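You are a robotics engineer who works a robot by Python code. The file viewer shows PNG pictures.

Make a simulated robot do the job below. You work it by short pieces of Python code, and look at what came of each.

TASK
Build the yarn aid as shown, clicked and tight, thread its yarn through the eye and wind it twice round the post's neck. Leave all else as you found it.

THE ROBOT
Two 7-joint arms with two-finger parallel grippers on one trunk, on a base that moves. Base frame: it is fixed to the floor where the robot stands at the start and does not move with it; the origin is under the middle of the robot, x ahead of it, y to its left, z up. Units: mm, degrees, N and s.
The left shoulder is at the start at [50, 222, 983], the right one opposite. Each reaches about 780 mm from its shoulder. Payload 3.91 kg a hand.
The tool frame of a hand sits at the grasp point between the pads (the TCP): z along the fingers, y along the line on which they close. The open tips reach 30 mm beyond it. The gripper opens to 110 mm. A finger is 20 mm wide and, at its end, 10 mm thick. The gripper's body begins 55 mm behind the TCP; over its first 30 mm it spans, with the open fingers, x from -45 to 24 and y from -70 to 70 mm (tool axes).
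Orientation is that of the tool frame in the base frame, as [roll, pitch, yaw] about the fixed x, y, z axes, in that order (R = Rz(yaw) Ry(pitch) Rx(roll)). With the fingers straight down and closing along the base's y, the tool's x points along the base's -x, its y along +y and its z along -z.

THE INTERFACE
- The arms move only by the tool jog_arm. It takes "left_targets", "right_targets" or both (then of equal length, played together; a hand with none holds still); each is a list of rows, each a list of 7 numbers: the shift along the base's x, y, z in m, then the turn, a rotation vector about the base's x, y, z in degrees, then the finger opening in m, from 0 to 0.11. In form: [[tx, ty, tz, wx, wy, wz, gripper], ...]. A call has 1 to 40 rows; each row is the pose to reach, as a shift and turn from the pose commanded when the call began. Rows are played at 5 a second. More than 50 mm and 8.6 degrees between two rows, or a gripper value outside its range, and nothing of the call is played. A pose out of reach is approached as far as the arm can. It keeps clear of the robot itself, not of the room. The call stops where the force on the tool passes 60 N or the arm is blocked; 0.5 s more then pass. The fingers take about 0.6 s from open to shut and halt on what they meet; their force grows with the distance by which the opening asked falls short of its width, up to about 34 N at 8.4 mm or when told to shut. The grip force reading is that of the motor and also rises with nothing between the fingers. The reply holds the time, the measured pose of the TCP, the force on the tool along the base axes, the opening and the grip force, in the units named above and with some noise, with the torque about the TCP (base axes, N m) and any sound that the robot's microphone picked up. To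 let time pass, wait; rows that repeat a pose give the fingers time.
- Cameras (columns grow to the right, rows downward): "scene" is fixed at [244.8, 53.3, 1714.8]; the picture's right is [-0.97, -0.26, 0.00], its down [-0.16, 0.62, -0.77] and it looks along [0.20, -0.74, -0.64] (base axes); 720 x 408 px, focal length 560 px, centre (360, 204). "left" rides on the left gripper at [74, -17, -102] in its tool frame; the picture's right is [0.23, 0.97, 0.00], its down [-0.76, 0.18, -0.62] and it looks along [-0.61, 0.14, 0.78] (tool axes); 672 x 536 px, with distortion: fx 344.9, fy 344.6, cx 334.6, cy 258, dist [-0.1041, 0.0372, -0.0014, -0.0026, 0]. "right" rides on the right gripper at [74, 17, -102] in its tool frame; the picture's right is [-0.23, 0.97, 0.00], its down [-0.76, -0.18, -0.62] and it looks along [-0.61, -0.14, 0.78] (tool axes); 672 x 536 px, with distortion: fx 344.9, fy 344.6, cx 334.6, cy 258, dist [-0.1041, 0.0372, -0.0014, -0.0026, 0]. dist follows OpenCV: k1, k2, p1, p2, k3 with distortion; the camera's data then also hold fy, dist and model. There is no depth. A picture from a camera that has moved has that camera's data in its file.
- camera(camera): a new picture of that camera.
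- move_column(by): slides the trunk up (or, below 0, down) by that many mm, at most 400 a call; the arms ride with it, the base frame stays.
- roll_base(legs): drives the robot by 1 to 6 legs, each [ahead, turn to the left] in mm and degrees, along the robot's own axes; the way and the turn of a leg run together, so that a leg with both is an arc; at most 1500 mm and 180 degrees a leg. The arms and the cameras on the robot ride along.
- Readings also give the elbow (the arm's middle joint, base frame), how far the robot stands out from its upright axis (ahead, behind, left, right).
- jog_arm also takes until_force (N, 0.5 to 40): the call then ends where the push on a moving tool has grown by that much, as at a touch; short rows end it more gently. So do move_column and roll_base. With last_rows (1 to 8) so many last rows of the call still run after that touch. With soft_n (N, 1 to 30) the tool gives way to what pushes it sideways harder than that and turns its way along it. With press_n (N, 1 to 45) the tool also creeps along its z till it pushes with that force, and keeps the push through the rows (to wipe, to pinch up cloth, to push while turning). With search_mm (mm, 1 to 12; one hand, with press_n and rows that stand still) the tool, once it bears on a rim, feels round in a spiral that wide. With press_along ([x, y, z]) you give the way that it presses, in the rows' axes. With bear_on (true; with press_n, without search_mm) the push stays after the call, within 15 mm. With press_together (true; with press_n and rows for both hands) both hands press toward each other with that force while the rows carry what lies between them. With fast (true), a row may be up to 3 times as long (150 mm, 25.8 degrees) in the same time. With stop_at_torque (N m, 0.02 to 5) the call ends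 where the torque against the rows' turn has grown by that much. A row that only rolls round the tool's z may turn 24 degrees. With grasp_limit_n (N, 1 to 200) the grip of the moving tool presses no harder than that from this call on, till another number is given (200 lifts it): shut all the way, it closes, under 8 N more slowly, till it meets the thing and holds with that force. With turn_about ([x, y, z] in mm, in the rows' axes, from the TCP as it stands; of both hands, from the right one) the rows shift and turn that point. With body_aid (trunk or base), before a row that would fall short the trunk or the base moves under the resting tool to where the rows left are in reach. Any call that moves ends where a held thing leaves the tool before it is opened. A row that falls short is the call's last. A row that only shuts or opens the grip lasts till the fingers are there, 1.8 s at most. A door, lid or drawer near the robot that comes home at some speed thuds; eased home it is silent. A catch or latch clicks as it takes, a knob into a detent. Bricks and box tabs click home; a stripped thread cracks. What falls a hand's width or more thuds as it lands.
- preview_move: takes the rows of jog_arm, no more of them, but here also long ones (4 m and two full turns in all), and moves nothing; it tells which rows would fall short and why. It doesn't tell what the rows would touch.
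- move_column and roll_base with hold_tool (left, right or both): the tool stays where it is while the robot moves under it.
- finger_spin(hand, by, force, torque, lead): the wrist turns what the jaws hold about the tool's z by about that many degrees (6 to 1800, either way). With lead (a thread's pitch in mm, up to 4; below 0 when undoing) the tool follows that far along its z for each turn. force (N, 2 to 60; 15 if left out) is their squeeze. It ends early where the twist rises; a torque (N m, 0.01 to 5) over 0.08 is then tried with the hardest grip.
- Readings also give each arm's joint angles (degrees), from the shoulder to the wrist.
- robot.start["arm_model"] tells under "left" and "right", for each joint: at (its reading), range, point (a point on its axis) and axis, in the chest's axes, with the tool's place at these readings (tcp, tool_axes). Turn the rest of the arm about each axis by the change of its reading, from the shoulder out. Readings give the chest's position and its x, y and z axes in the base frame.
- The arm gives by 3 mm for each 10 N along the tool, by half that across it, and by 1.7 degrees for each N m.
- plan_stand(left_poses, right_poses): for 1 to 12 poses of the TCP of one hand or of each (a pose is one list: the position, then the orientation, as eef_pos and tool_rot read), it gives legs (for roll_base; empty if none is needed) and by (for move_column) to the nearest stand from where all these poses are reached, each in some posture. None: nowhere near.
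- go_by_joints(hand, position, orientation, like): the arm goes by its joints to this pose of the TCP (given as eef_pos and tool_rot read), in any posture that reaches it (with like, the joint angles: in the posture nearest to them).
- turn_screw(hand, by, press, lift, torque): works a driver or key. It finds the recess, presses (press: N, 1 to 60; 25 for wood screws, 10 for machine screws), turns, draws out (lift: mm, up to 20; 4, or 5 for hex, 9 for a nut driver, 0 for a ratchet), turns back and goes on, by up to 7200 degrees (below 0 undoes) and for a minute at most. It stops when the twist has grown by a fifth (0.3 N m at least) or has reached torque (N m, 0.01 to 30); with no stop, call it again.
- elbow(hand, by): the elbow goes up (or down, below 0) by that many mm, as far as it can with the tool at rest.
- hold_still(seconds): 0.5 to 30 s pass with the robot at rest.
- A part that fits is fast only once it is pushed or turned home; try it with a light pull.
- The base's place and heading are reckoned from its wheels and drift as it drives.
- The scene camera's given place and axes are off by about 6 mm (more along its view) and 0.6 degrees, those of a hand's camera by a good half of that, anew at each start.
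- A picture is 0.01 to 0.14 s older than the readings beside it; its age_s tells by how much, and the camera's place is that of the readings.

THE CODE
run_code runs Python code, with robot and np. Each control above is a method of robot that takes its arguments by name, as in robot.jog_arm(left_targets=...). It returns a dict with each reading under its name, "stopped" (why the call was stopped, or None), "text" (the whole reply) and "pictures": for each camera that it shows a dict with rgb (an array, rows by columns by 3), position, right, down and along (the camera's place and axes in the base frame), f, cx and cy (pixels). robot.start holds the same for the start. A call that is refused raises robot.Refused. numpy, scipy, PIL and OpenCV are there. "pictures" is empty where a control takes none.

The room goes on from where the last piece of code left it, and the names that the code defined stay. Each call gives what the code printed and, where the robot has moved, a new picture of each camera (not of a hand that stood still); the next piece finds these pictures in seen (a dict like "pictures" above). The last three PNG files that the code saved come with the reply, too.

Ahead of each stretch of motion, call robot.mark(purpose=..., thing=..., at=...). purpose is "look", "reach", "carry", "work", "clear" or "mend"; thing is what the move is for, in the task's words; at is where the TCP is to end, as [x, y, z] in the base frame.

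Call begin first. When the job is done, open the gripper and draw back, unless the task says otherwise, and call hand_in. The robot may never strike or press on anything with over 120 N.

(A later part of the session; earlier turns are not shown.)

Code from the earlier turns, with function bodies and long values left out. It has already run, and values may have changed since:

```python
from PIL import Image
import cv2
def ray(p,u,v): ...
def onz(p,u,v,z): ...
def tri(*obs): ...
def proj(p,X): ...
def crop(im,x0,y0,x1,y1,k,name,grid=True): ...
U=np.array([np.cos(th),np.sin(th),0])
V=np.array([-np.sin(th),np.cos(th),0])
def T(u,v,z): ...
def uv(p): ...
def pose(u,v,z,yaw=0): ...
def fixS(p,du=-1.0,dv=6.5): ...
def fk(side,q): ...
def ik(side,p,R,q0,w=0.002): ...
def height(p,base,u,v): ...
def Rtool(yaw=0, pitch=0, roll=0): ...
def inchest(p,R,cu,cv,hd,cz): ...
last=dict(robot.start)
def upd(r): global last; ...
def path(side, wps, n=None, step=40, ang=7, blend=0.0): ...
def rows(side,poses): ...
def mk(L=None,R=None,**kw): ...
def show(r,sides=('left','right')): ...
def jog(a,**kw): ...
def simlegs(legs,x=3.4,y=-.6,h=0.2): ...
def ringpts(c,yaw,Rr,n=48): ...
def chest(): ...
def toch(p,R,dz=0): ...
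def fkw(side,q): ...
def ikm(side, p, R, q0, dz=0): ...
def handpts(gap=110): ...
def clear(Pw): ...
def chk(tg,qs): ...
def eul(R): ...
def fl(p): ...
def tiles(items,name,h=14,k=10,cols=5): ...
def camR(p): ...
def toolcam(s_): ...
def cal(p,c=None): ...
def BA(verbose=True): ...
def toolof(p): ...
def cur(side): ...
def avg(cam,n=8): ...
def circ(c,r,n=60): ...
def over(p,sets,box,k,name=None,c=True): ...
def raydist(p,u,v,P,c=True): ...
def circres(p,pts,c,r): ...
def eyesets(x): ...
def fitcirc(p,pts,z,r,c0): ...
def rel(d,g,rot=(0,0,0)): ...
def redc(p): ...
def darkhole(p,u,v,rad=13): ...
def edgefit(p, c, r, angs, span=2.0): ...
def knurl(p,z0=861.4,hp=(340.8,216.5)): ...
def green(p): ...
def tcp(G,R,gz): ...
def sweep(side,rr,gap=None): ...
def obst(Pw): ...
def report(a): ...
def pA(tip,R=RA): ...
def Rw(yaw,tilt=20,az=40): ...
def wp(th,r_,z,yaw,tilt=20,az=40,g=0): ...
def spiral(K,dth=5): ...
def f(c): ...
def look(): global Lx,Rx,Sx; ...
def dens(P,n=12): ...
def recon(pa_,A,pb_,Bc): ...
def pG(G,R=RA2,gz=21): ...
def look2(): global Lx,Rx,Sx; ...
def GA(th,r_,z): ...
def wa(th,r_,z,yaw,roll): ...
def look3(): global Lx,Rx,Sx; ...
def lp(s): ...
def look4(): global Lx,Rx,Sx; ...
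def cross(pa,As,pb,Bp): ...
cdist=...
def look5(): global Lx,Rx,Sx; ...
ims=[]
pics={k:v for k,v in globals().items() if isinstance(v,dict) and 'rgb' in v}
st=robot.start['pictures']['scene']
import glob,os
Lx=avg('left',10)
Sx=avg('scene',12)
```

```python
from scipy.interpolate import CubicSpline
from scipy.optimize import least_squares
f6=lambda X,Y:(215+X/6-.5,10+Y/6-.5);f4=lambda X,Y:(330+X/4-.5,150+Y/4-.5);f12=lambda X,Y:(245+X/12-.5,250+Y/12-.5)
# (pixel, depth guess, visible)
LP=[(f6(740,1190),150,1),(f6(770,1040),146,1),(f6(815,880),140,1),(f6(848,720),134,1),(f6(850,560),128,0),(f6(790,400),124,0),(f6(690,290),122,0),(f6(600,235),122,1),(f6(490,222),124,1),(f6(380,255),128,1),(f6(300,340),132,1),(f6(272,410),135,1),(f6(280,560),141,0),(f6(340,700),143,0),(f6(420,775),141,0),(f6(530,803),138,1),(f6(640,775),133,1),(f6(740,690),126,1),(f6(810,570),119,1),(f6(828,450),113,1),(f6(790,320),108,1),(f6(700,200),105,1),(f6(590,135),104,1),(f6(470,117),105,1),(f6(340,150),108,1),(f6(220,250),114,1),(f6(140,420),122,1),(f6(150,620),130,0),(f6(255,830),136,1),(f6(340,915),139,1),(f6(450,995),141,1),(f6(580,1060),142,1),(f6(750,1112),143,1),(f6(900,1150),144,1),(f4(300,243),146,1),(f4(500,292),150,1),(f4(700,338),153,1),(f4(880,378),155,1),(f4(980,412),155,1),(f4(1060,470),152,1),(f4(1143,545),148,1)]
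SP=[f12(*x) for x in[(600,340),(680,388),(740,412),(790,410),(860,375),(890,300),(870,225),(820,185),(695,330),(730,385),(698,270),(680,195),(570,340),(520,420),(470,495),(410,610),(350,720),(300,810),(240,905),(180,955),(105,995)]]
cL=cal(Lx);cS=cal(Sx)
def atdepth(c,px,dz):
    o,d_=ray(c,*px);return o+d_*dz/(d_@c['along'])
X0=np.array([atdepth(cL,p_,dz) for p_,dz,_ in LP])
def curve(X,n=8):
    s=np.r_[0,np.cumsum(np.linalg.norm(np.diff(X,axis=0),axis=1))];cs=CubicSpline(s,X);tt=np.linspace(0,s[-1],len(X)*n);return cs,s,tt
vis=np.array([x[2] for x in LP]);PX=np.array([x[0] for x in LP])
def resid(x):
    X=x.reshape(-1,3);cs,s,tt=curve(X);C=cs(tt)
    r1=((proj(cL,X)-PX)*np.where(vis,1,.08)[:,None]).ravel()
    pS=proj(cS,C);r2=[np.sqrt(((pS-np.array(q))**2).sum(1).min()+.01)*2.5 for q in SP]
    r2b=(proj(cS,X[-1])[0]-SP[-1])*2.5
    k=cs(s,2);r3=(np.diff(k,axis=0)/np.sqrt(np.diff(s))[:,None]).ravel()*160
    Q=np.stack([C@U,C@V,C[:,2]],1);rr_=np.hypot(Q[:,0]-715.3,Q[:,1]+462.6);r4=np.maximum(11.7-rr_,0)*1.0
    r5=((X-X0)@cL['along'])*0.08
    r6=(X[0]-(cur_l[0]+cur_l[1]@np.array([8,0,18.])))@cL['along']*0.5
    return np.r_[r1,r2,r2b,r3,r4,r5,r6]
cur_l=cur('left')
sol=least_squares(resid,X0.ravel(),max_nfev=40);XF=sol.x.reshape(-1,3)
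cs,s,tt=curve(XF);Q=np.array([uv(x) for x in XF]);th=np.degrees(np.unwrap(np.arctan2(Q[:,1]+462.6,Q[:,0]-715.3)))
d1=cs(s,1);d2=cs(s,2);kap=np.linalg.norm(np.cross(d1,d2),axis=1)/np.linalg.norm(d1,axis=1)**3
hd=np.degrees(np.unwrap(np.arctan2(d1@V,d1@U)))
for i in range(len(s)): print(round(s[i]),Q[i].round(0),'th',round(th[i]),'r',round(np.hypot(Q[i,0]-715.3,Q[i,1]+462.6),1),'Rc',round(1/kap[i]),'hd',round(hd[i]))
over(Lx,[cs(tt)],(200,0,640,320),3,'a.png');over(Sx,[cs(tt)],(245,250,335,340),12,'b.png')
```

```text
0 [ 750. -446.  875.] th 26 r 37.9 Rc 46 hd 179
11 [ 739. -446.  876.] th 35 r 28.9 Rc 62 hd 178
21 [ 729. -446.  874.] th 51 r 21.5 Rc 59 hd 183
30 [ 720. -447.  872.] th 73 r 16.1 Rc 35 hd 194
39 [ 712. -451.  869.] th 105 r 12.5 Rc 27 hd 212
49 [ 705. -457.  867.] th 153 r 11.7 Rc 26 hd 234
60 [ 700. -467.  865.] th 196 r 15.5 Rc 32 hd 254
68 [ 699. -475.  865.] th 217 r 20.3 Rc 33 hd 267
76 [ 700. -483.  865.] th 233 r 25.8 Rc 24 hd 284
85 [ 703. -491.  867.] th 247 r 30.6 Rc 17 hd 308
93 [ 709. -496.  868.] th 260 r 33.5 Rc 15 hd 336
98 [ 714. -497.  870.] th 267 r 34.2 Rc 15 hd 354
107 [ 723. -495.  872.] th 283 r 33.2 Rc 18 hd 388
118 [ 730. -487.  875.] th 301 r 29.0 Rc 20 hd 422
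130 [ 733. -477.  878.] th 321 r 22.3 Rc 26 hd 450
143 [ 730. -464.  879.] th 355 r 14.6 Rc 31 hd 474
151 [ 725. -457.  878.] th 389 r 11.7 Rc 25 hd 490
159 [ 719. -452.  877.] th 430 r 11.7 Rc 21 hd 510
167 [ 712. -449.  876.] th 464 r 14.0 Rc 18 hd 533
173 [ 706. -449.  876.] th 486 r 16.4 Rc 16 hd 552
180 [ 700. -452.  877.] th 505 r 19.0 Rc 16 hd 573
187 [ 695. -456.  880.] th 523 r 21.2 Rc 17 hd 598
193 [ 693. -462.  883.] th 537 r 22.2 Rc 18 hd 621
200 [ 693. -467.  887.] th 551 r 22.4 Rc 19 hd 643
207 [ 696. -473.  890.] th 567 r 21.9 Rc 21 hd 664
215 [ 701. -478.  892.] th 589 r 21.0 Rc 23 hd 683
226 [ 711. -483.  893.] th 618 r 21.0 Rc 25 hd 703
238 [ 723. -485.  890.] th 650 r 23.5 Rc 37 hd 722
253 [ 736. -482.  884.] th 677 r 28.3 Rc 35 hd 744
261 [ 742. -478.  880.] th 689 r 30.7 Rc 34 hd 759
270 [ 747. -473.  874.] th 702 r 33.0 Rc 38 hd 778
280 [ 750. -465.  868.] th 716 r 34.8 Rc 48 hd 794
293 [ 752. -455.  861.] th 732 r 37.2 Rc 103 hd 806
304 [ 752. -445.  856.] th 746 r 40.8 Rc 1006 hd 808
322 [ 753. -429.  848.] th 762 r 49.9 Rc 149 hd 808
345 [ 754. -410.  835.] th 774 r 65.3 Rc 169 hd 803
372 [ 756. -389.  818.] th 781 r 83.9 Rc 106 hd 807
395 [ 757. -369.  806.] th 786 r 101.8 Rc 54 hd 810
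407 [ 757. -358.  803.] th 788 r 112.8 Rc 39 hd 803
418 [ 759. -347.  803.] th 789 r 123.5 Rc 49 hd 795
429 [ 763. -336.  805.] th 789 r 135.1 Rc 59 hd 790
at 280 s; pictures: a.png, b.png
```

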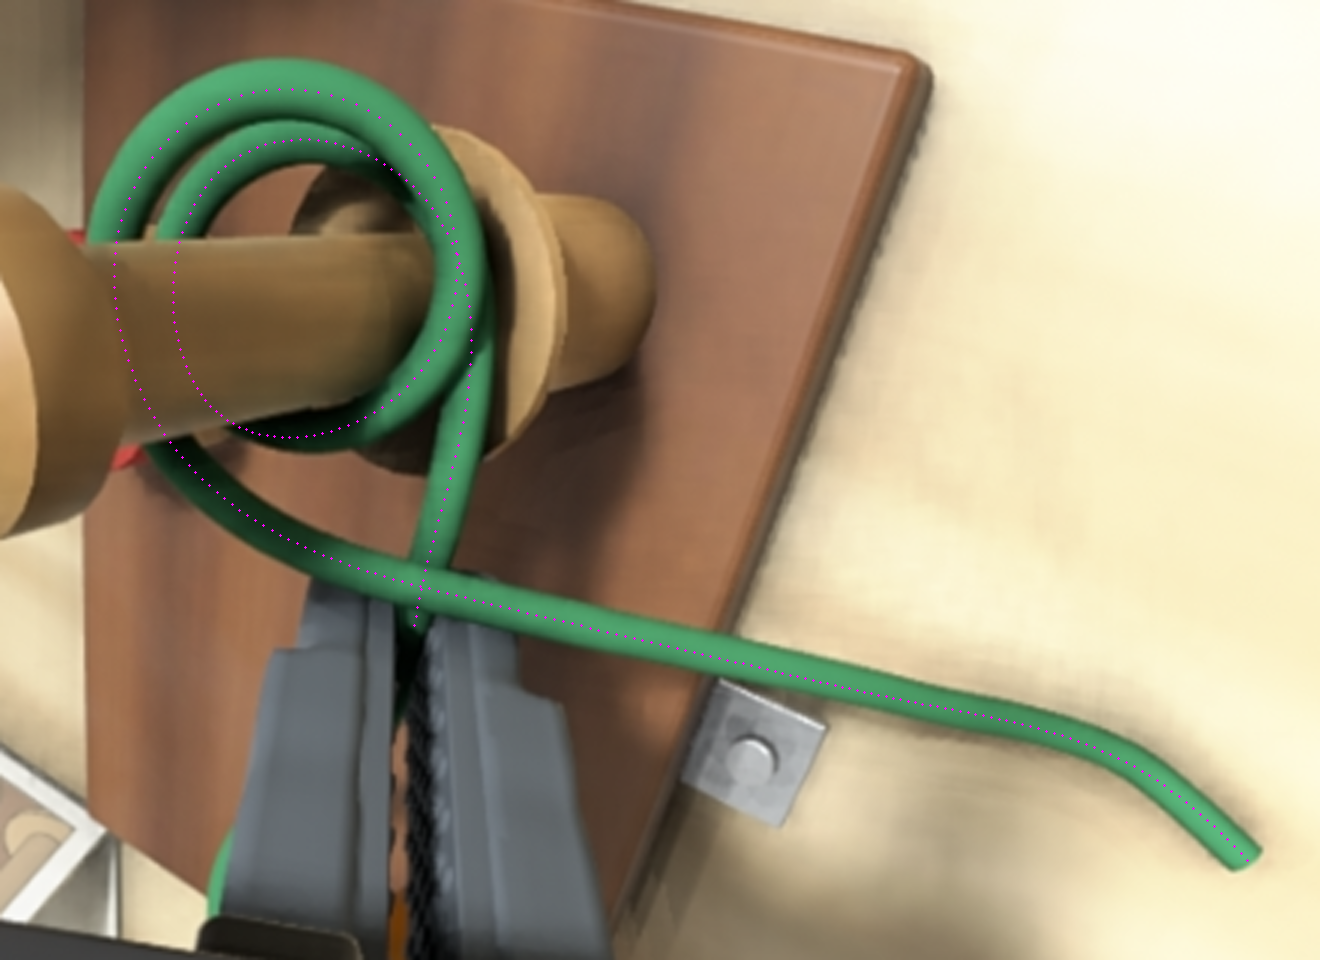

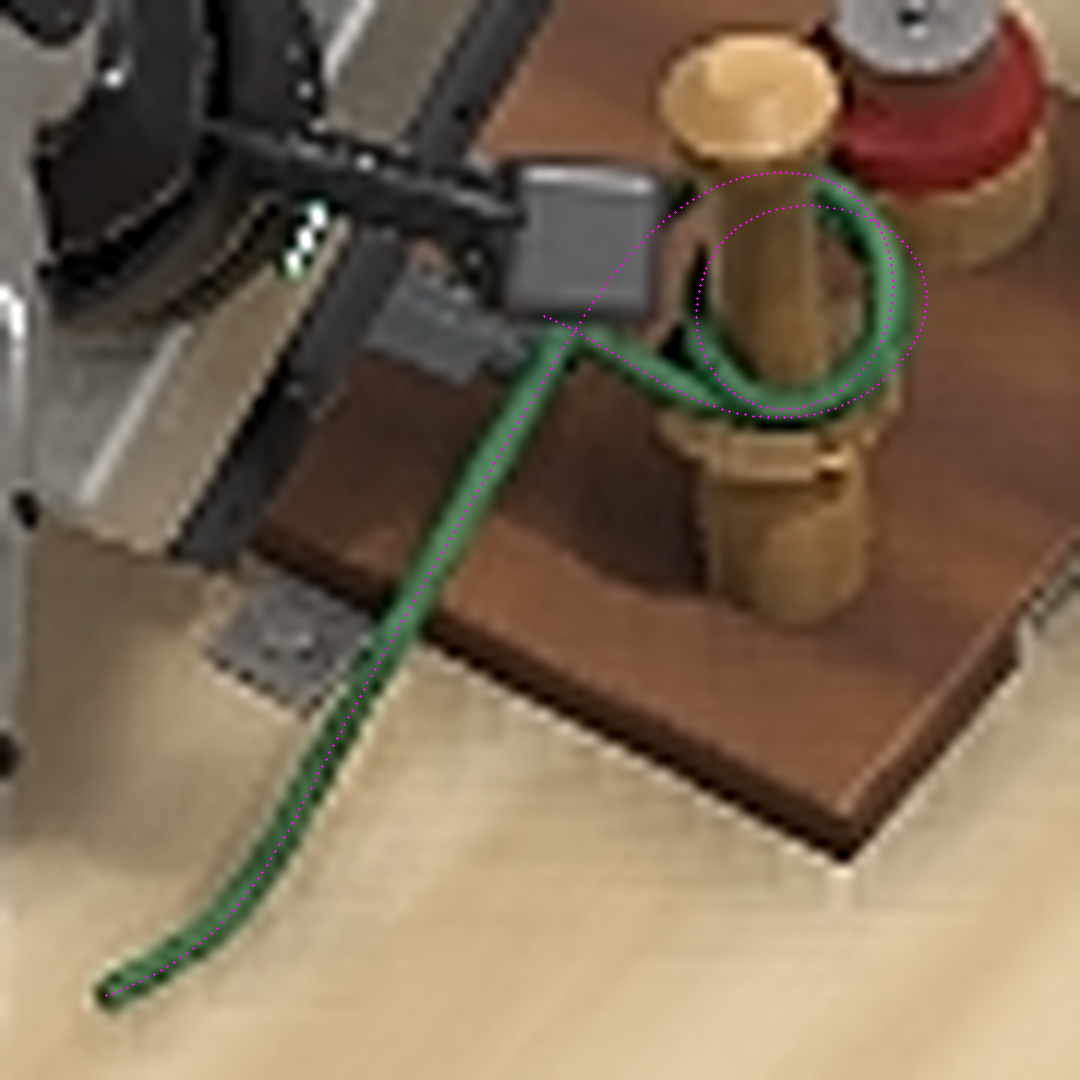

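```python
from scipy.ndimage import map_coordinates
im=Lx['rgb'].astype(float);gch=(im[...,1]-im[...,0])/(im.sum(2)+30)
def width(px,tan):
    n=np.array([-tan[1],tan[0]]);n/=np.linalg.norm(n);t_=tan/np.linalg.norm(tan);ss=np.arange(-16,16.01,.1);out=[]
    prof=np.mean([[map_coordinates(im[...,c],[px[1]+ss*n[1]+k*t_[1],px[0]+ss*n[0]+k*t_[0]],order=1) for c in range(3)] for k in(-2,-1,0,1,2)],0)
    R_=prof[0];g=(prof[1]-prof[0])/(prof.sum(0)+30)
    e=[]
    for sg in(-1,1):
        idx=np.where(ss*sg>0)[0];idx=idx[np.argsort(abs(ss[idx]))]
        j=next((i for i in idx if g[i]<0.03),None)
        if j is None: return None
        lo,hi=max(j-20,0),min(j+20,len(ss)-1);gr=np.abs(np.gradient(R_))[lo:hi];e.append((ss[lo:hi]*gr**3).sum()/(gr**3).sum())
    a_,b_=px+e[0]*n,px+e[1]*n;d1=ray(cL,*a_)[1];d2=ray(cL,*b_)[1];al=np.arccos(d1@d2/np.linalg.norm(d1)/np.linalg.norm(d2))
    return (a_+b_)/2,e[1]-e[0],2.75/np.sin(al/2)
Wd={}
for i in [1,2,9,10,11,22,23,24,25,26,29,30,31,33,34,35,36,37,38,39]:
    tan=PX[i+1]-PX[i-1] if i not in(11,26) else PX[i]-PX[i-1]
    px=PX[i] if i not in(11,26) else PX[i]-tan*.15
    w=width(px,tan)
    if w is None: print(i,None);continue
    o,d_=ray(cL,*w[0]);X=o+d_/np.linalg.norm(d_)*w[2];Wd[i]=w[2];print(i,w[0].round(1),round(w[1],1),round(w[2],1),uv(X).round(0),'fit',round(np.linalg.norm(XF[i]-o),1))
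```

```text
1 [343.8 183.1] 14.8 130.6 [ 740. -446.  874.] fit 128.9
2 [350.7 156.2] 15.7 125.2 [ 729. -445.  875.] fit 126.6
9 None
10 [264.3  66. ] 18.7 123.5 [ 705. -473.  892.] fit 156.3
11 [259.3  75.6] 16.7 133.8 [ 709. -481.  886.] fit 157.0
22 None
23 None
24 None
25 [250.8  50.9] 19.9 121.2 [ 701. -474.  896.] fit 126.6
26 [237.6  74.2] 20.3 114.0 [ 707. -471.  904.] fit 131.0
29 [270.5 162.8] 15.6 127.3 [ 735. -467.  892.] fit 145.0
30 [289.  176.2] 15.3 128.3 [ 739. -462.  888.] fit 147.4
31 [310.8 187.1] 17.0 114.3 [ 736. -447.  894.] fit 148.8
33 [364.4 201.7] 15.5 125.1 [ 742. -435.  876.] fit 149.6
34 [404.4 210.5] 15.4 127.6 [ 742. -423.  868.] fit 151.6
35 [454.5 222.3] 16.3 123.1 [ 739. -405.  868.] fit 159.7
36 [504.7 232.9] 12.9 162.5 [ 752. -389.  829.] fit 174.2
37 [549.8 242.9] 12.2 179.3 [ 754. -370.  812.] fit 185.6
38 [574.6 252.4] 12.6 182.8 [ 754. -359.  810.] fit 190.0
39 [594.3 267.2] 13.0 185.6 [ 757. -349.  810.] fit 192.8
at 280 s; pictures: none, as the robot has not moved
```

```python
st=dict(robot.start['pictures']['scene']);st['side']='scene';c0=cal(st)
g4=lambda X,Y:(110+X/4-.5,170+Y/4-.5)
pts=[(1057,447),(1000,505),(950,575),(900,650),(850,720),(790,770),(720,789),(670,775),(651,735),(662,695),(678,650),(665,627),(635,621),(590,637),(550,661),(505,675),(465,660),(455,630),(470,590),(486,550),(470,531),(440,527),(390,543),(330,562),(270,550),(200,520),(150,485),(130,445),(145,413),(190,406),(250,422),(300,445),(350,455),(400,445),(430,405)]
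P_=np.array([uv(onz(c0,*g4(*q),803.3)) for q in pts])[:,:2]
s=np.r_[0,np.cumsum(np.linalg.norm(np.diff(P_,axis=0),axis=1))];cs0=CubicSpline(s,P_)
for x in np.arange(0,s[-1],15):
    a1,a2=cs0(max(x-7,0),1),cs0(min(x+7,s[-1]),1);dth=np.arctan2(a1[0]*a2[1]-a1[1]*a2[0],a1@a2)
    print(int(x),cs0(x).round(),'R',round(-14/dth) if abs(dth)>.02 else 'inf',end=' | ')
print(s[-1])
crop(Sx,120,200,290,310,7,'a.png');Rx=avg('right',8);crop(Rx,0,300,110,410,9,'b.png')
```

```text
0 [ 631. -579.] R -379 | 15 [ 634. -564.] R -211 | 30 [ 635. -549.] R -252 | 45 [ 636. -534.] R -316 | 60 [ 636. -519.] R -426 | 75 [ 635. -504.] R -653 | 90 [ 634. -489.] R inf | 105 [ 633. -474.] R inf | 120 [ 632. -459.] R inf | 135 [ 630. -444.] R inf | 150 [ 629. -429.] R inf | 165 [ 628. -414.] R inf | 180 [ 626. -399.] R 335 | 195 [ 626. -384.] R 194 | 210 [ 626. -369.] R 131 | 225 [ 629. -354.] R 93 | 240 [ 633. -340.] R 72 | 255 [ 641. -327.] R 61 | 270 [ 651. -316.] R 52 | 285 [ 665. -309.] R 40 | 300 [ 680. -307.] R 29 | 315 [ 694. -312.] R 36 | 330 [ 704. -323.] R 42 | 345 [ 711. -337.] R 91 | 360 [ 715. -352.] R -76 | 375 [ 721. -365.] R -26 | 390 [ 734. -372.] R -19 | 405 [ 749. -369.] R -26 | 420 [ 759. -358.] R -44 | 435 [ 765. -344.] R -167 | 450 [ 770. -330.] R 100 | 465 [ 776. -316.] R 38 | 480 [ 788. -306.] R 27 | 495 [ 803. -304.] R 28 | 510 [ 817. -309.] R 33 | 525 [ 827. -320.] R 45 | 540 [ 833. -334.] R 102 | 555 [ 837. -349.] R -58 | 570 [ 845. -362.] R -21 | 585 [ 859. -367.] R -22 | 600 [ 873. -362.] R -30 | 615 [ 884. -351.] R -59 | 630 [ 891. -338.] R inf | 645 [ 898. -324.] R 68 | 660 [ 908. -313.] R 37 | 675 [ 921. -307.] R 64 | 690 [ 936. -303.] R 254 | 705 [ 951. -301.] R 507 | 720 [ 966. -299.] R 330 | 735 [ 981. -297.] R 253 | 750 [ 996. -297.] R 209 | 765 [1011. -298.]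 R 171 | 780 [1026. -300.] R 127 | 795 [1040. -304.] R 66 | 810 [1054. -311.] R 49 | 825 [1065. -322.] R 28 | 840 [1068. -336.] R 15 | 855 [1058. -347.] R 43 | 870 [1043. -354.] R 75 | 885 [1029. -358.] R 103 | 900 [1014. -360.] R 240 | 915 [ 999. -361.] R inf | 930 [ 984. -362.] R -164 | 945 [ 970. -364.] R -84 | 960 [ 955. -369.] R -56 | 975 [ 943. -378.] R -46 | 990 [ 934. -390.] R -33 | 1005 [ 931. -404.] R -25 | 1020 [ 938. -419.] R -43 | 1022.3003293303726
at 280 s; pictures: a.png, b.png
```

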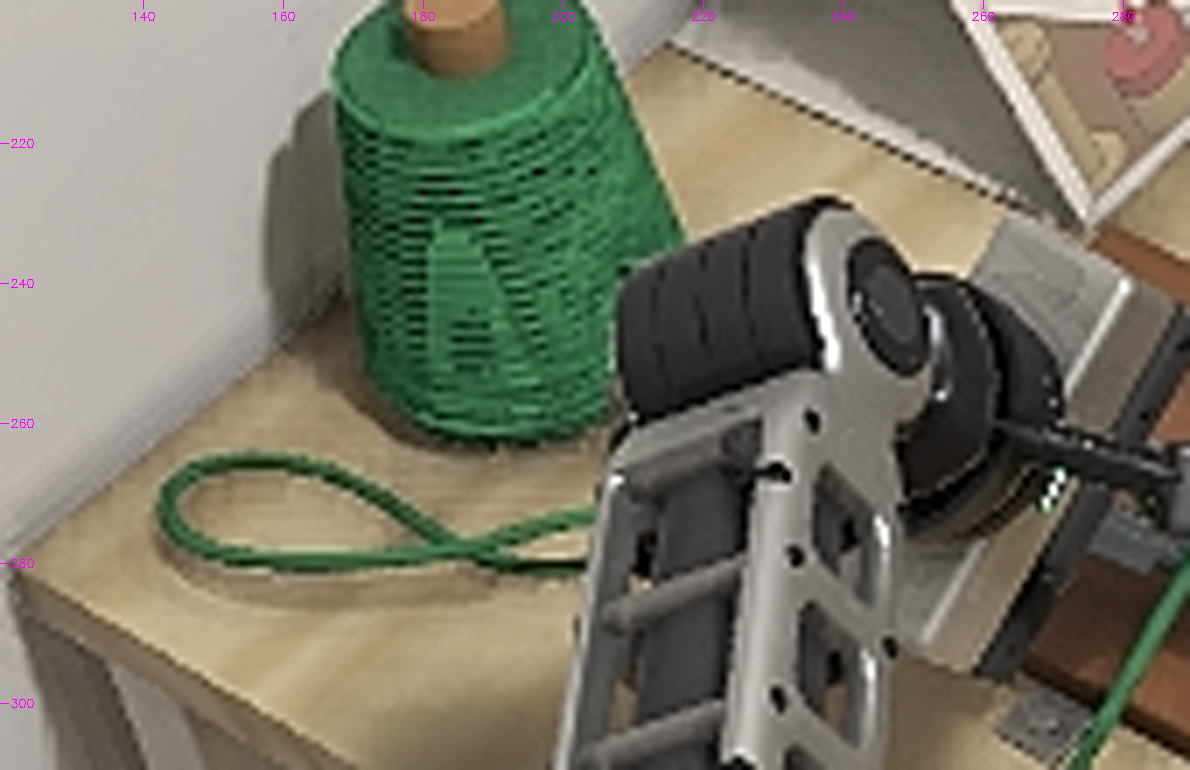

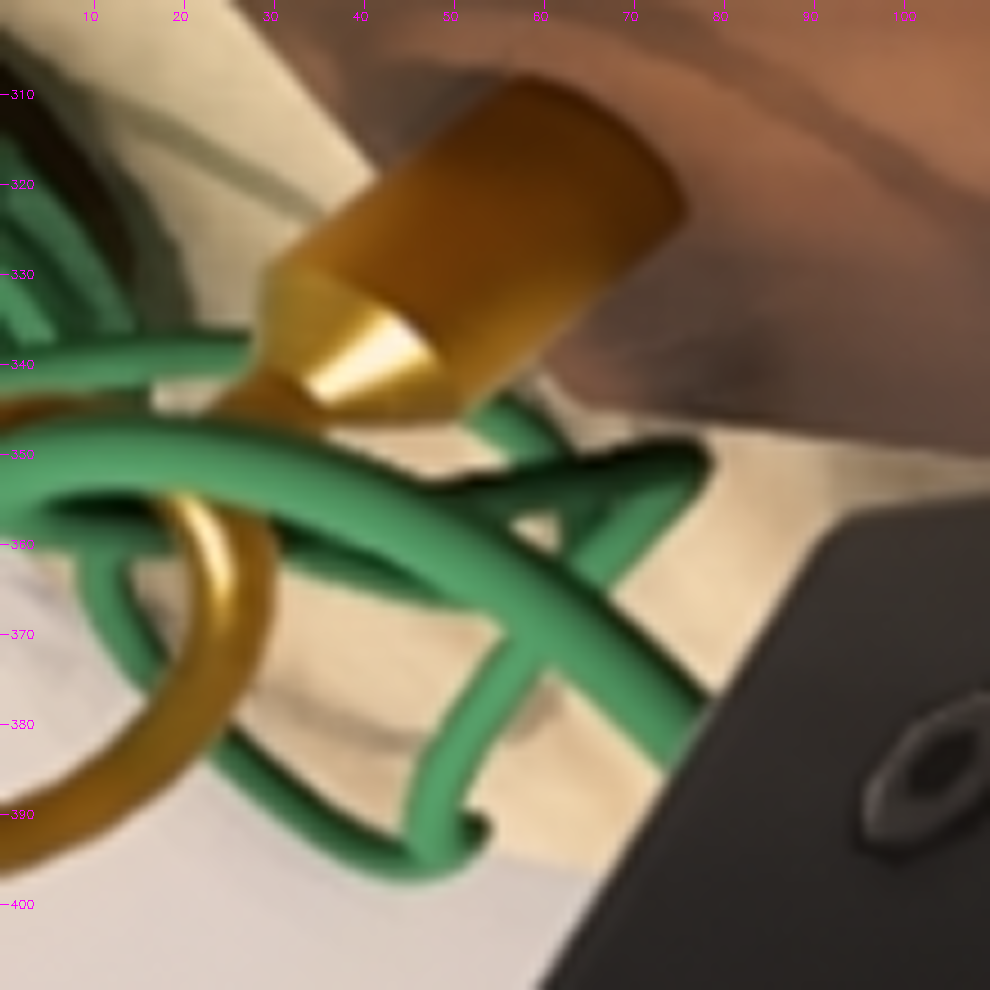

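```python
p0,R0=cur('left');ax=-R0[:,2]
ps=[(p0+T(1,0,0),R0,13),(p0+T(8,0,0),R0,18),(p0+T(17,0,0)+ax*10,R0,20),(p0+T(28,0,0)+ax*30,R0,22),(p0+T(42,0,0)+ax*52,R0,24),(p0+T(58,0,0)+ax*66,R0,26)]
a={'left_targets':rows('left',ps)}
report(a)
robot.mark(purpose='clear',thing='yarn',at=[float(x) for x in ps[-1][0]])
r=jog(a)
r=robot.hold_still(seconds=1.0)
look5();crop(Lx,150,0,550,340,3,'a.png')
```

```text
left {'post': 12, 'nut': 63, 'eye': 55, 'spool': 146, 'card': 190, 'z': 853}
hands [86, 88, 99, 121, 142, 162]
t 281.6 stopped: None
left uvz [ 816.99 -395.86  941.8 ] rot [-143.8, -0.3, 158.3] F [ 0.54 -0.05 -0.5 ] tq [0.01, -0.02, -0.03] gap 25.7 gf 0.0 q [101.2, 27.0, -86.9, 70.4, 127.0, -80.7, 33.8] elb [ 593.18 -125.82 1039.4 ]
  > left joints allow a turn about the tool's z of: [210.0, -150.0]
at 283 s; pictures: scene, left, b.png, c.png, a.png
```

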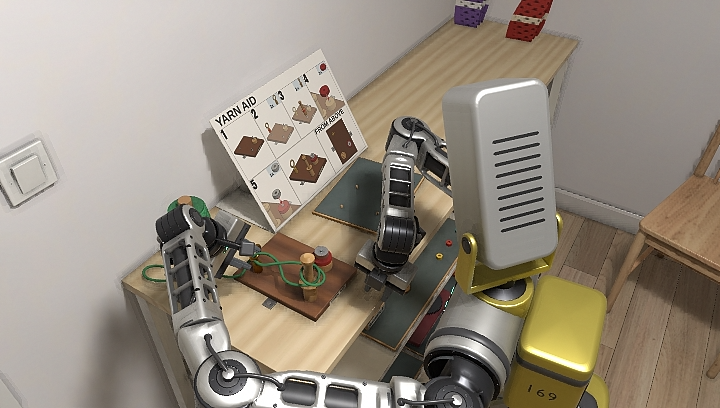

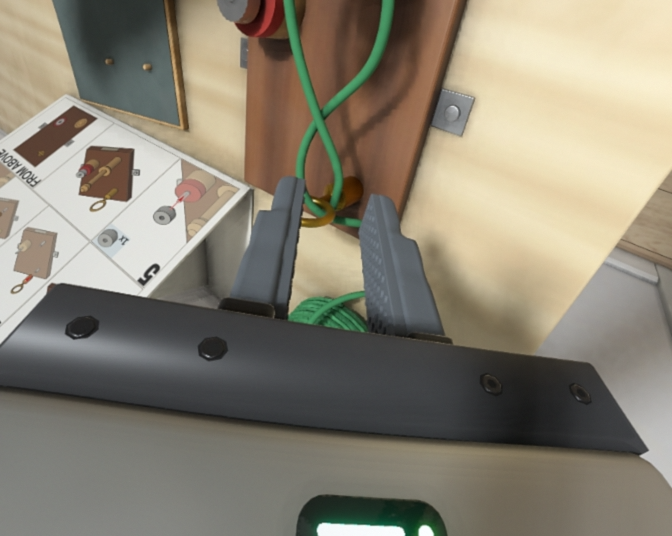

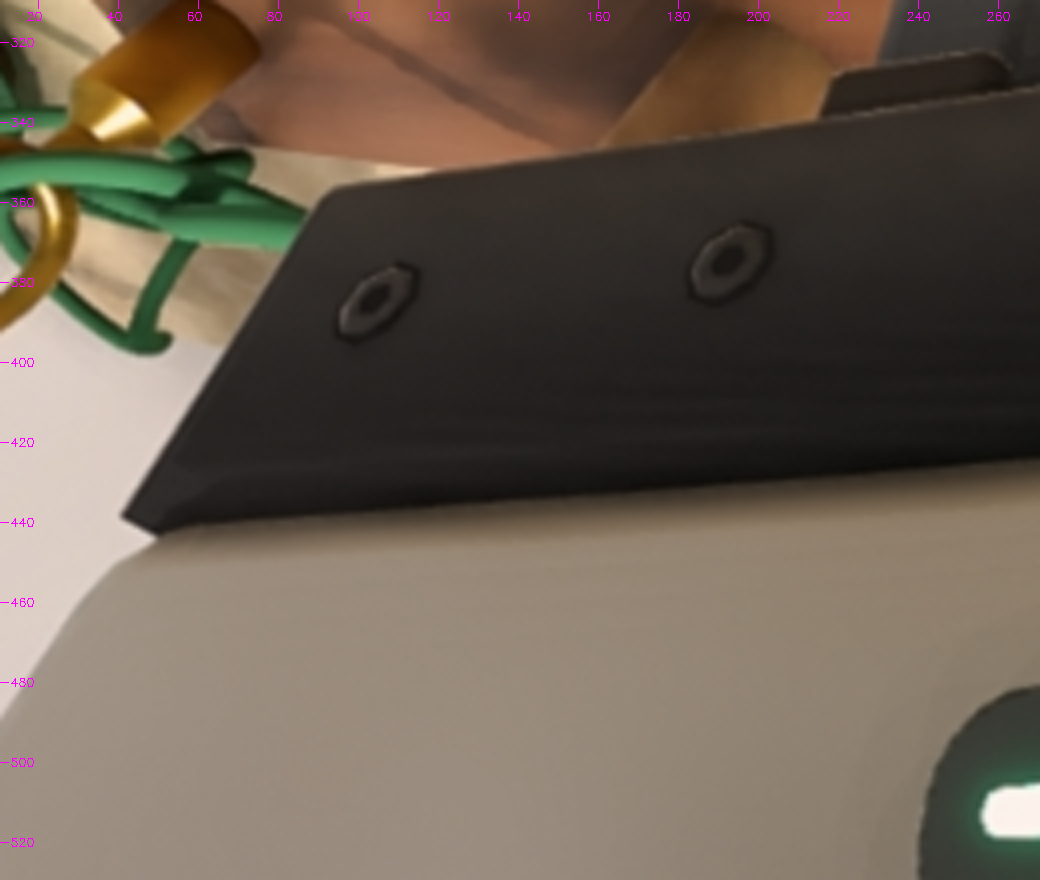

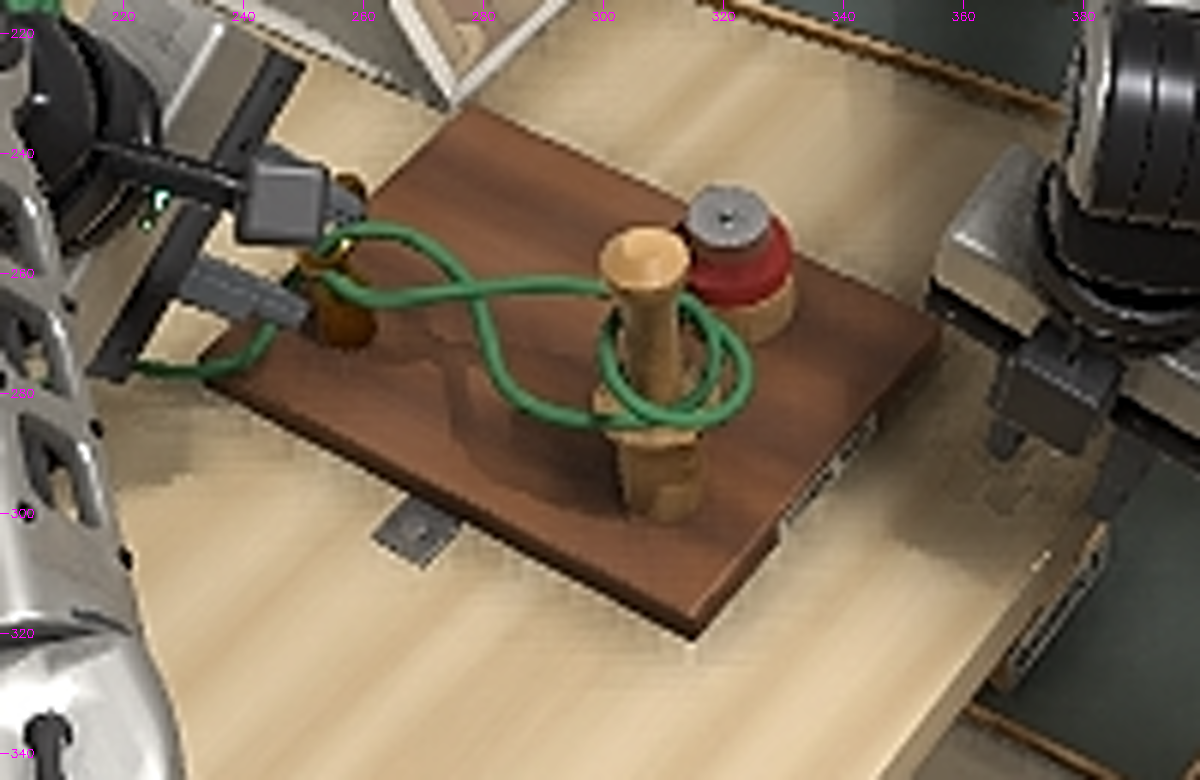

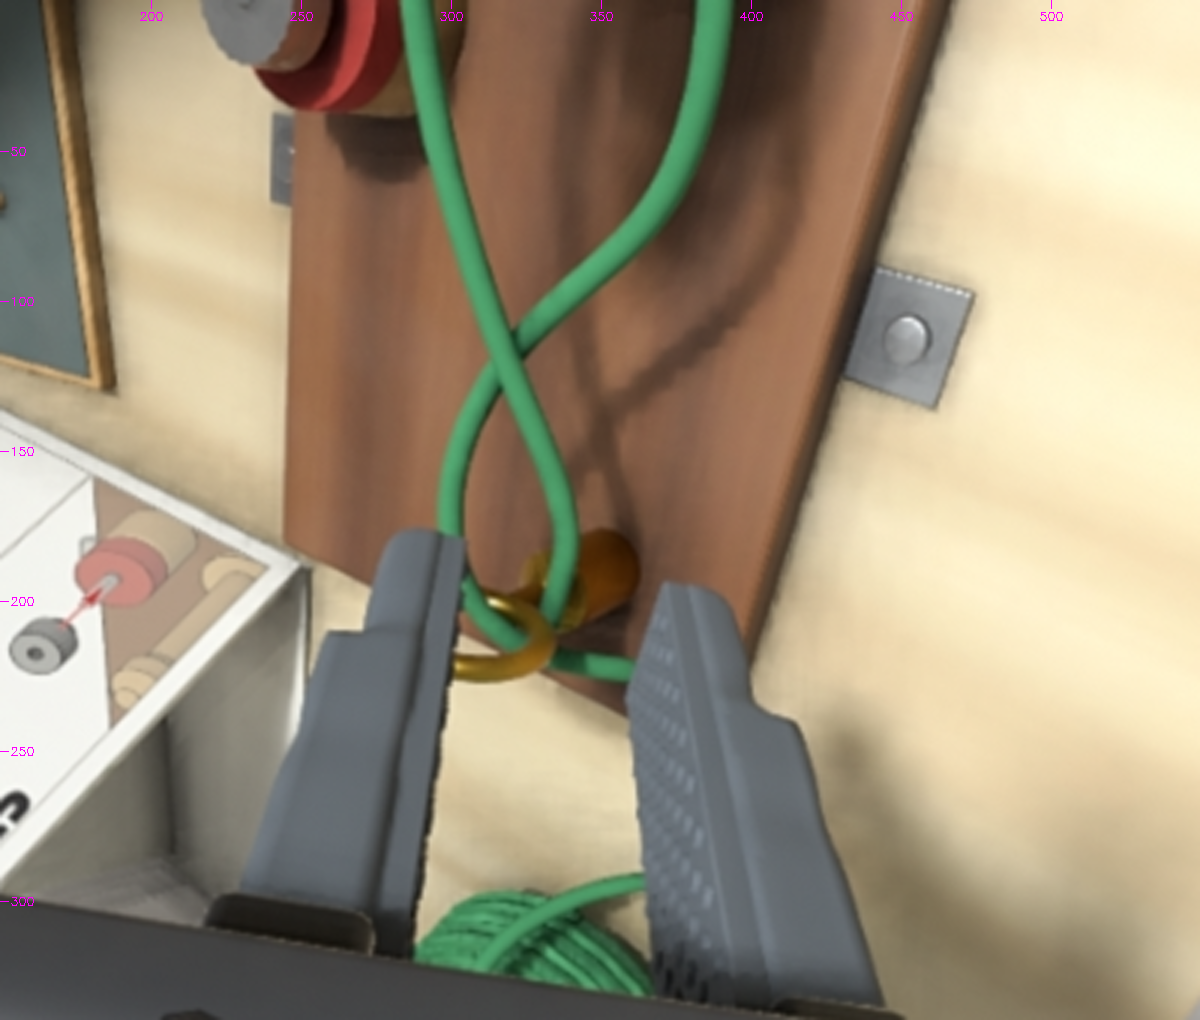

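```python
Lx=avg('left',8);Sx=avg('scene',10)
crop(Sx,240,240,335,300,13,'a.png');crop(Lx,260,0,420,240,5,'b.png')
```

```text
at 283 s; pictures: a.png, b.png
```

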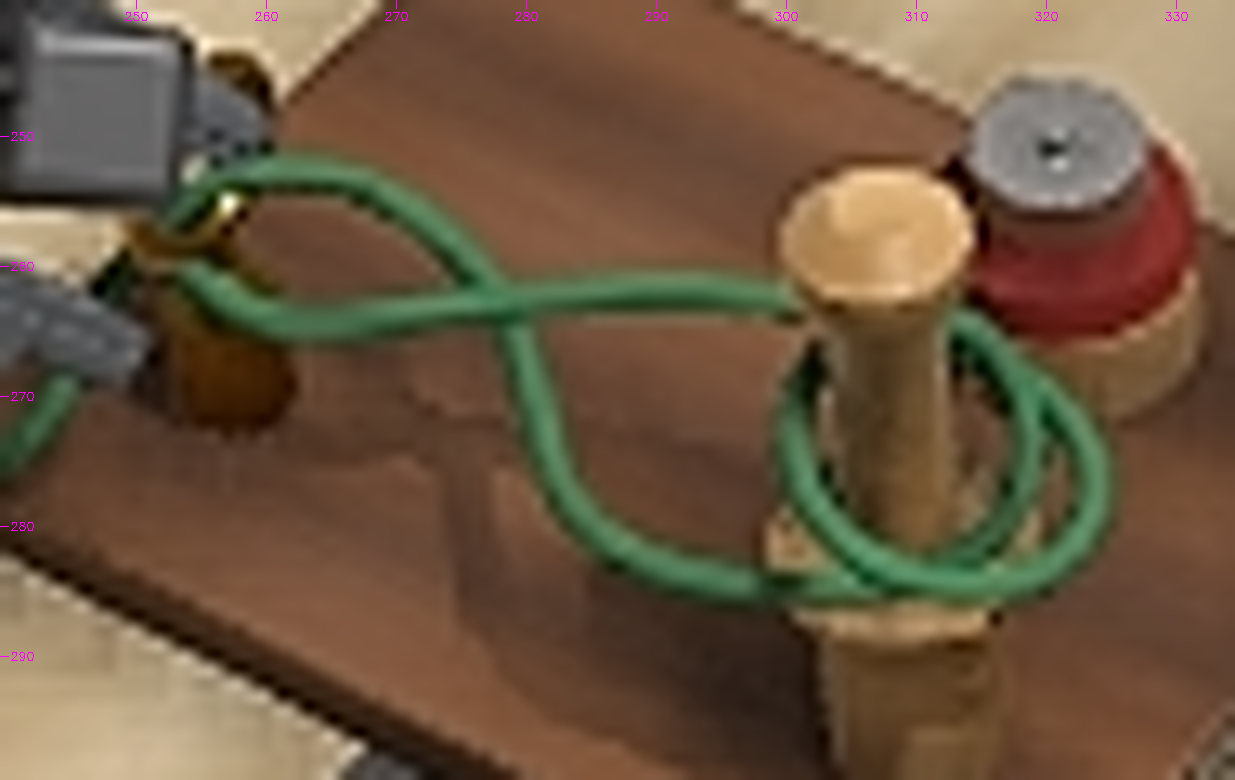

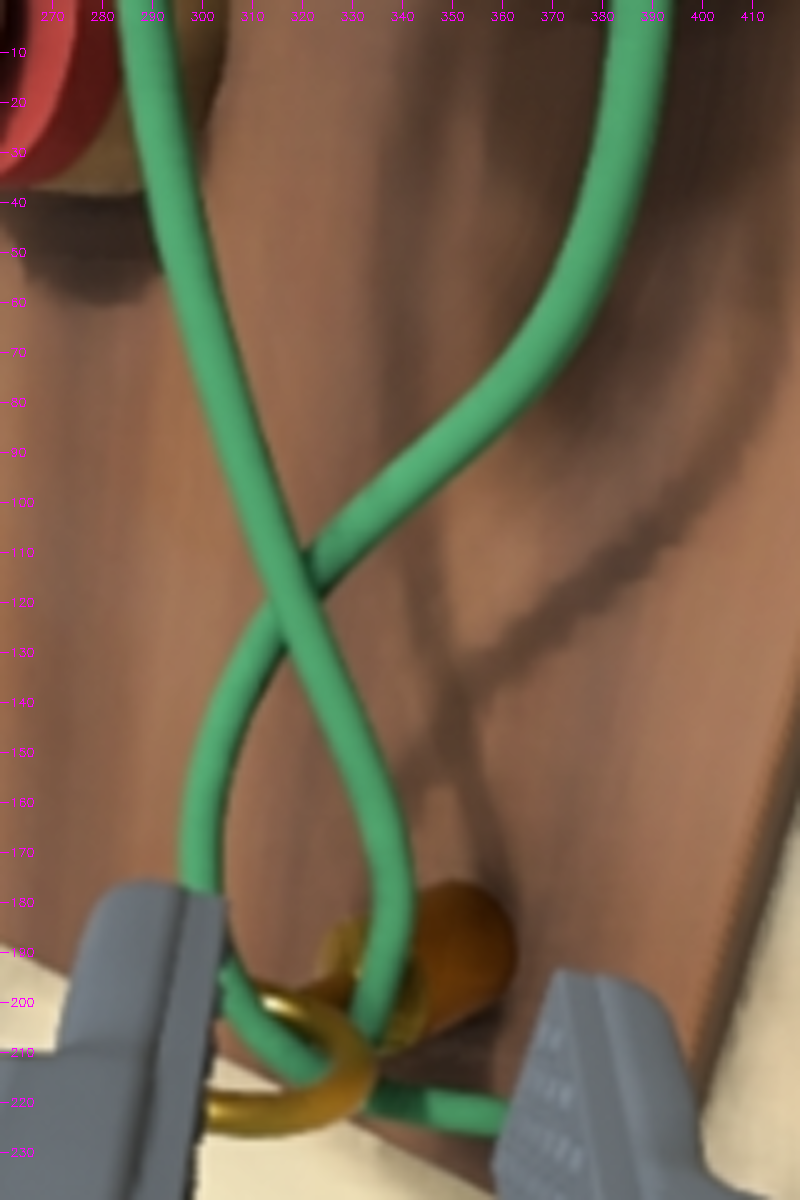

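```python
f13=lambda X,Y:(240+X/13-.5,240+Y/13-.5);f5=lambda X,Y:(260+X/5-.5,Y/5-.5)
tailS=[f13(*x) for x in[(800,302),(730,294),(650,292),(580,297),(500,304),(420,314),(330,324),(260,315),(215,295),(185,268)]]
tailL=[f5(*x) for x in[(146,5),(160,140),(185,270),(220,400),(265,530),(300,620),(340,710),(380,810),(394,900),(385,980),(365,1035)]]
inS=[f13(*x) for x in[(860,585),(780,590),(700,578),(620,553),(565,500),(540,420),(515,330),(470,255),(410,205),(340,175),(270,172),(210,190),(170,222)]]
inL=[f5(*x) for x in[(641,5),(630,140),(595,270),(540,360),(440,455),(335,550),(260,645),(215,750),(200,850),(215,950),(260,1030),(320,1075)]]
cross(Lx,tailL,Sx,tailS);print();cross(Lx,inL,Sx,inS)
```

```text
(288.7, 0.5) [([295.0, 262.0], [746.0, -464.0, 902.0], -0.1)]
(291.5, 27.5) [([295.0, 262.0], [757.0, -474.0, 887.0], -0.0)]
(296.5, 53.5) [([291.0, 262.0], [768.0, -476.0, 879.0], -0.1)]
(303.5, 79.5) [([286.0, 262.0], [780.0, -474.0, 873.0], -0.1)]
(312.5, 105.5) [([280.0, 263.0], [793.0, -470.0, 868.0], -0.1)]
(319.5, 123.5) [([275.0, 263.0], [802.0, -464.0, 867.0], -0.1)]
(327.5, 141.5) [([270.0, 264.0], [811.0, -458.0, 866.0], -0.2)]
(335.5, 161.5) [([264.0, 264.0], [820.0, -449.0, 867.0], -0.3)]
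(338.3, 179.5) [([259.0, 263.0], [828.0, -442.0, 871.0], -0.4)]
(336.5, 195.5) [([254.0, 260.0], [822.0, -425.0, 899.0], 0.2)]
(332.5, 206.5) [([254.0, 260.0], [855.0, -454.0, 854.0], 1.9)]

(387.7, 0.5) [([291.0, 283.0], [739.0, -434.0, 871.0], -0.1), ([283.0, 278.0], [741.0, -416.0, 903.0], 0.1), ([253.0, 256.0], [749.0, -358.0, 1010.0], -0.4)]
(385.5, 27.5) [([253.0, 257.0], [750.0, -358.0, 1008.0], -0.8)]
(378.5, 53.5) [([253.0, 257.0], [752.0, -360.0, 1005.0], -0.6)]
(367.5, 71.5) [([288.0, 282.0], [774.0, -464.0, 825.0], -0.1), ([284.0, 279.0], [772.0, -451.0, 847.0], 0.1), ([253.0, 256.0], [754.0, -362.0, 1003.0], -0.1)]
(347.5, 90.5) [([300.0, 285.0], [807.0, -540.0, 723.0], -0.1), ([281.0, 273.0], [783.0, -457.0, 855.0], 0.6), ([253.0, 256.0], [756.0, -366.0, 1000.0], -0.6)]
(326.5, 109.5) [([280.0, 266.0], [797.0, -470.0, 855.0], 0.5), ([254.0, 255.0], [760.0, -372.0, 994.0], -0.2)]
(311.5, 128.5) [([277.0, 261.0], [812.0, -480.0, 852.0], 0.0), ([255.0, 254.0], [766.0, -380.0, 986.0], -0.2)]
(302.5, 149.5) [([274.0, 257.0], [829.0, -490.0, 847.0], 0.0), ([257.0, 254.0], [776.0, -393.0, 970.0], -0.4)]
(299.5, 169.5) [([270.0, 255.0], [852.0, -502.0, 832.0], 0.1), ([258.0, 253.0], [796.0, -417.0, 941.0], -0.3)]
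(302.5, 189.5) [([270.0, 254.0], [929.0, -577.0, 726.0], 0.2), ([259.0, 253.0], [831.0, -451.0, 893.0], -0.1)]
(311.5, 205.5) [([278.0, 262.0], [1597.0, -1288.0, -310.0], 1.2), ([255.0, 254.0], [852.0, -459.0, 870.0], -0.4)]
(323.5, 214.5) [([253.0, 257.0], [865.0, -461.0, 853.0], 2.5)]
at 283 s; pictures: none, as the robot has not moved
```

```python
def armpts(side,p,R,q0,gap=10):
    q,e,m=ikm(side,p,R,q0);x,Rr_,P=fkw(side,q)
    seg=np.vstack([np.linspace(P[1],P[3],8),np.linspace(P[3],P[5],10)])
    return q,e,m,seg,p+handpts(gap)@R.T
def both(pl,Rl,pr,Rr,ql,qr):
    ql,el,ml,sl,hl=armpts('left',pl,Rl,ql);qr,er,mr,sr,hr=armpts('right',pr,Rr,qr)
    c=min(cdist(sl,sr).min()-100,cdist(sl,hr).min()-50,cdist(hl,sr).min()-50,cdist(hl,hr).min())
    return ql,qr,round(el,1),round(er,1),round(ml),round(mr),round(c)
def wq(th,r_,z,yaw,tilt=0,az=0,g=0,gz=20):
    R=Rw(yaw,tilt,az);return (GA(th,r_,z)-R[:,2]*gz,R,g)
ql=np.array(last['left_joint angles'],float);qr=np.array(last['right_joint angles'],float)
RPk=Rtool(-10,0,-36);pk=T(790,-215,985)
q=qr.copy();q[6]=110
for K in[(702,45,935,-178),(702,45,880,-178),(750,48,895,-128),(780,50,897,-98),(810,53,897,-70),(850,58,895,-32),(900,66,893,15),(940,74,890,52),(970,82,888,75),(990,163,885,75),(980,163,885,70)]:
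    p,R_,g=wq(*K);o=both(pk,RPk,p,R_,ql,q);q=o[1];ob=obst(p+handpts(5)@R_.T);print(K,q.round(),o[2:],{k:ob[k] for k in('post','nut','eye','card')})
```

```text
(702, 45, 935, -178) [ 127.   13. -111.   82.  -53.   85.   65.] (np.float64(0.0), np.float64(0.0), 17, 30, 164) {'post': 18, 'nut': 73, 'eye': 93, 'card': 173}
(702, 45, 880, -178) [ 123.   13. -114.   87.  -56.   78.   67.] (np.float64(0.0), np.float64(0.0), 17, 33, 159) {'post': 14, 'nut': 41, 'eye': 81, 'card': 149}
(750, 48, 895, -128) [ 119.    8. -106.   79.  -60.   85.   20.] (np.float64(0.0), np.float64(0.0), 17, 30, 93) {'post': 21, 'nut': 81, 'eye': 79, 'card': 194}
(780, 50, 897, -98) [ 118.    5. -104.   79.  -60.   85.   -6.] (np.float64(0.0), np.float64(0.0), 17, 28, 84) {'post': 22, 'nut': 103, 'eye': 96, 'card': 205}
(810, 53, 897, -70) [ 118.    5. -101.   83.  -61.   85.  -29.] (np.float64(0.0), np.float64(0.0), 17, 28, 85) {'post': 26, 'nut': 115, 'eye': 105, 'card': 237}
(850, 58, 895, -32) [118.   8. -98.  93. -62.  85. -60.] (np.float64(0.0), np.float64(0.0), 17, 30, 129) {'post': 31, 'nut': 115, 'eye': 148, 'card': 281}
(900, 66, 893, 15) [ 118.   16.  -96.  107.  -63.   85. -101.] (np.float64(0.0), np.float64(0.0), 17, 30, 172) {'post': 32, 'nut': 96, 'eye': 170, 'card': 260}
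(940, 74, 890, 52) [ 119.   26.  -98.  112.  -64.   85. -142.] (np.float64(0.0), np.float64(0.0), 17, 30, 236) {'post': 31, 'nut': 65, 'eye': 144, 'card': 233}
(970, 82, 888, 75) [ 109.   32.  -89.  111.  -71.   94. -169.] (np.float64(0.0), np.float64(0.0), 17, 3, 263) {'post': 35, 'nut': 32, 'eye': 123, 'card': 212}
(990, 163, 885, 75) [  85.   42.  -61.  115.  -83.  115. -172.] (np.float64(0.0), np.float64(15.8), 17, 0, 339) {'post': 101, 'nut': 59, 'eye': 157, 'card': 175}
(980, 163, 885, 70) [ 110.   48.  -90.  119.  -71.   96. -172.] (np.float64(0.0), np.float64(0.0), 17, 0, 341) {'post': 104, 'nut': 67, 'eye': 172, 'card': 198}
at 283 s; pictures: none, as the robot has not moved
```

```python
pre=wq(702,45,935,-178,g=26)
WR=[(T(607,-548,905),Rw(60,10,-25),30),(T(675,-565,960),Rtool(-30),28),(T(748,-525,968),Rtool(-120),26),pre]
nR=22
Lp=path('left',[(pk,RPk,26)],n=9);Lp+= [Lp[-1]]*(nR-9)
a={'left_targets':rows('left',Lp),'right_targets':rows('right',path('right',WR,n=nR,step=25,ang=13,blend=1.5))}
report(a)
pv=robot.preview_move(right_targets=a['right_targets'],left_targets=a['left_targets']);print(pv['text'][:600])
```

```text
left {'post': 86, 'nut': 150, 'eye': 72, 'spool': 159, 'card': 220, 'z': 908}
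right {'post': 11, 'nut': 66, 'eye': 93, 'spool': 165, 'card': 173, 'z': 832}
hands [164, 180, 206, 219, 210, 206, 215, 235, 260, 255, 251, 234, 215, 204, 201, 196, 183, 174, 170, 170, 166, 156]
right hand would fall short: row 15 (row 15: joint 6, 7 at its end (1 is at the shoulder); short by 8.0 mm and 189.0 degrees; another posture of the arm reaches the last pose; with body_aid the robot looks for a place from which the rows are in reach)
at 283 s; pictures: scene
```

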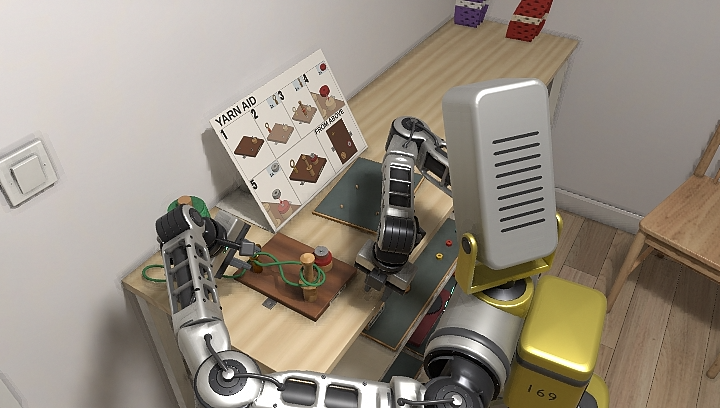

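```python
def unwrap(rr):
    out=[];prev=np.zeros(3)
    for x in rr:
        w=np.array(x[3:6]);n=np.linalg.norm(w);c=[w]
        if n>1e-6: c.append(w/n*(n-360))
        w=min(c,key=lambda y:np.linalg.norm(y-prev));prev=w;out.append([*x[:3],*w,x[6]])
    return out
WR=[(T(607,-548,905),Rw(60,10,-25),30),(T(680,-570,962),Rtool(-30),28),(T(765,-530,972),Rtool(-120),26),pre]
a={'left_targets':rows('left',Lp),'right_targets':unwrap(rows('right',path('right',WR,n=nR,step=25,ang=13,blend=1.5)))}
report(a)
pv=robot.preview_move(right_targets=a['right_targets'],left_targets=a['left_targets']);print(pv['text'][:600])
if 'short' not in pv['text'] or 'no row' in pv['text'].lower():
    robot.mark(purpose='mend',thing='yarn',at=[float(x) for x in wq(702,45,880,-178)[0]])
    r=jog(a,fast=True)
    look5()
```

```text
left {'post': 86, 'nut': 150, 'eye': 72, 'spool': 159, 'card': 220, 'z': 908}
right {'post': 14, 'nut': 67, 'eye': 93, 'spool': 165, 'card': 173, 'z': 832}
hands [164, 180, 206, 218, 210, 207, 216, 237, 263, 258, 254, 235, 217, 208, 203, 198, 185, 176, 172, 173, 167, 156]
every row is in reach
t 287.4 stopped: None
left uvz [ 790.68 -216.72  985.6 ] rot [-144.2, 0.1, 152.9] F [-0.43  0.39 -0.2 ] tq [-0.02, -0.03, 0.02] gap 25.7 gf 0.1 q [104.9, 42.6, -83.7, 61.5, 129.0, -103.8, 14.3] elb [ 539.67  -62.07 1044.2 ]
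right uvz [ 757.43 -476.1   954.2 ] rot [179.6, 0.0, -14.9] F [ 0.22 -0.04  0.6 ] tq [-0.01, 0.01, 0.01] gap 26.1 gf 0.2 q [125.3, 13.0, -108.2, 81.3, -54.8, 87.7, 66.2] elb [ 636.76 -737.22 1146.1 ]
  > left joints allow a turn about the tool's z of: [190.0, -170.0]
  > right joints allow a turn about the tool's z of: [130.0, -240.0]
at 287 s; pictures: scene, right, left, a.png, b.png, c.png
```

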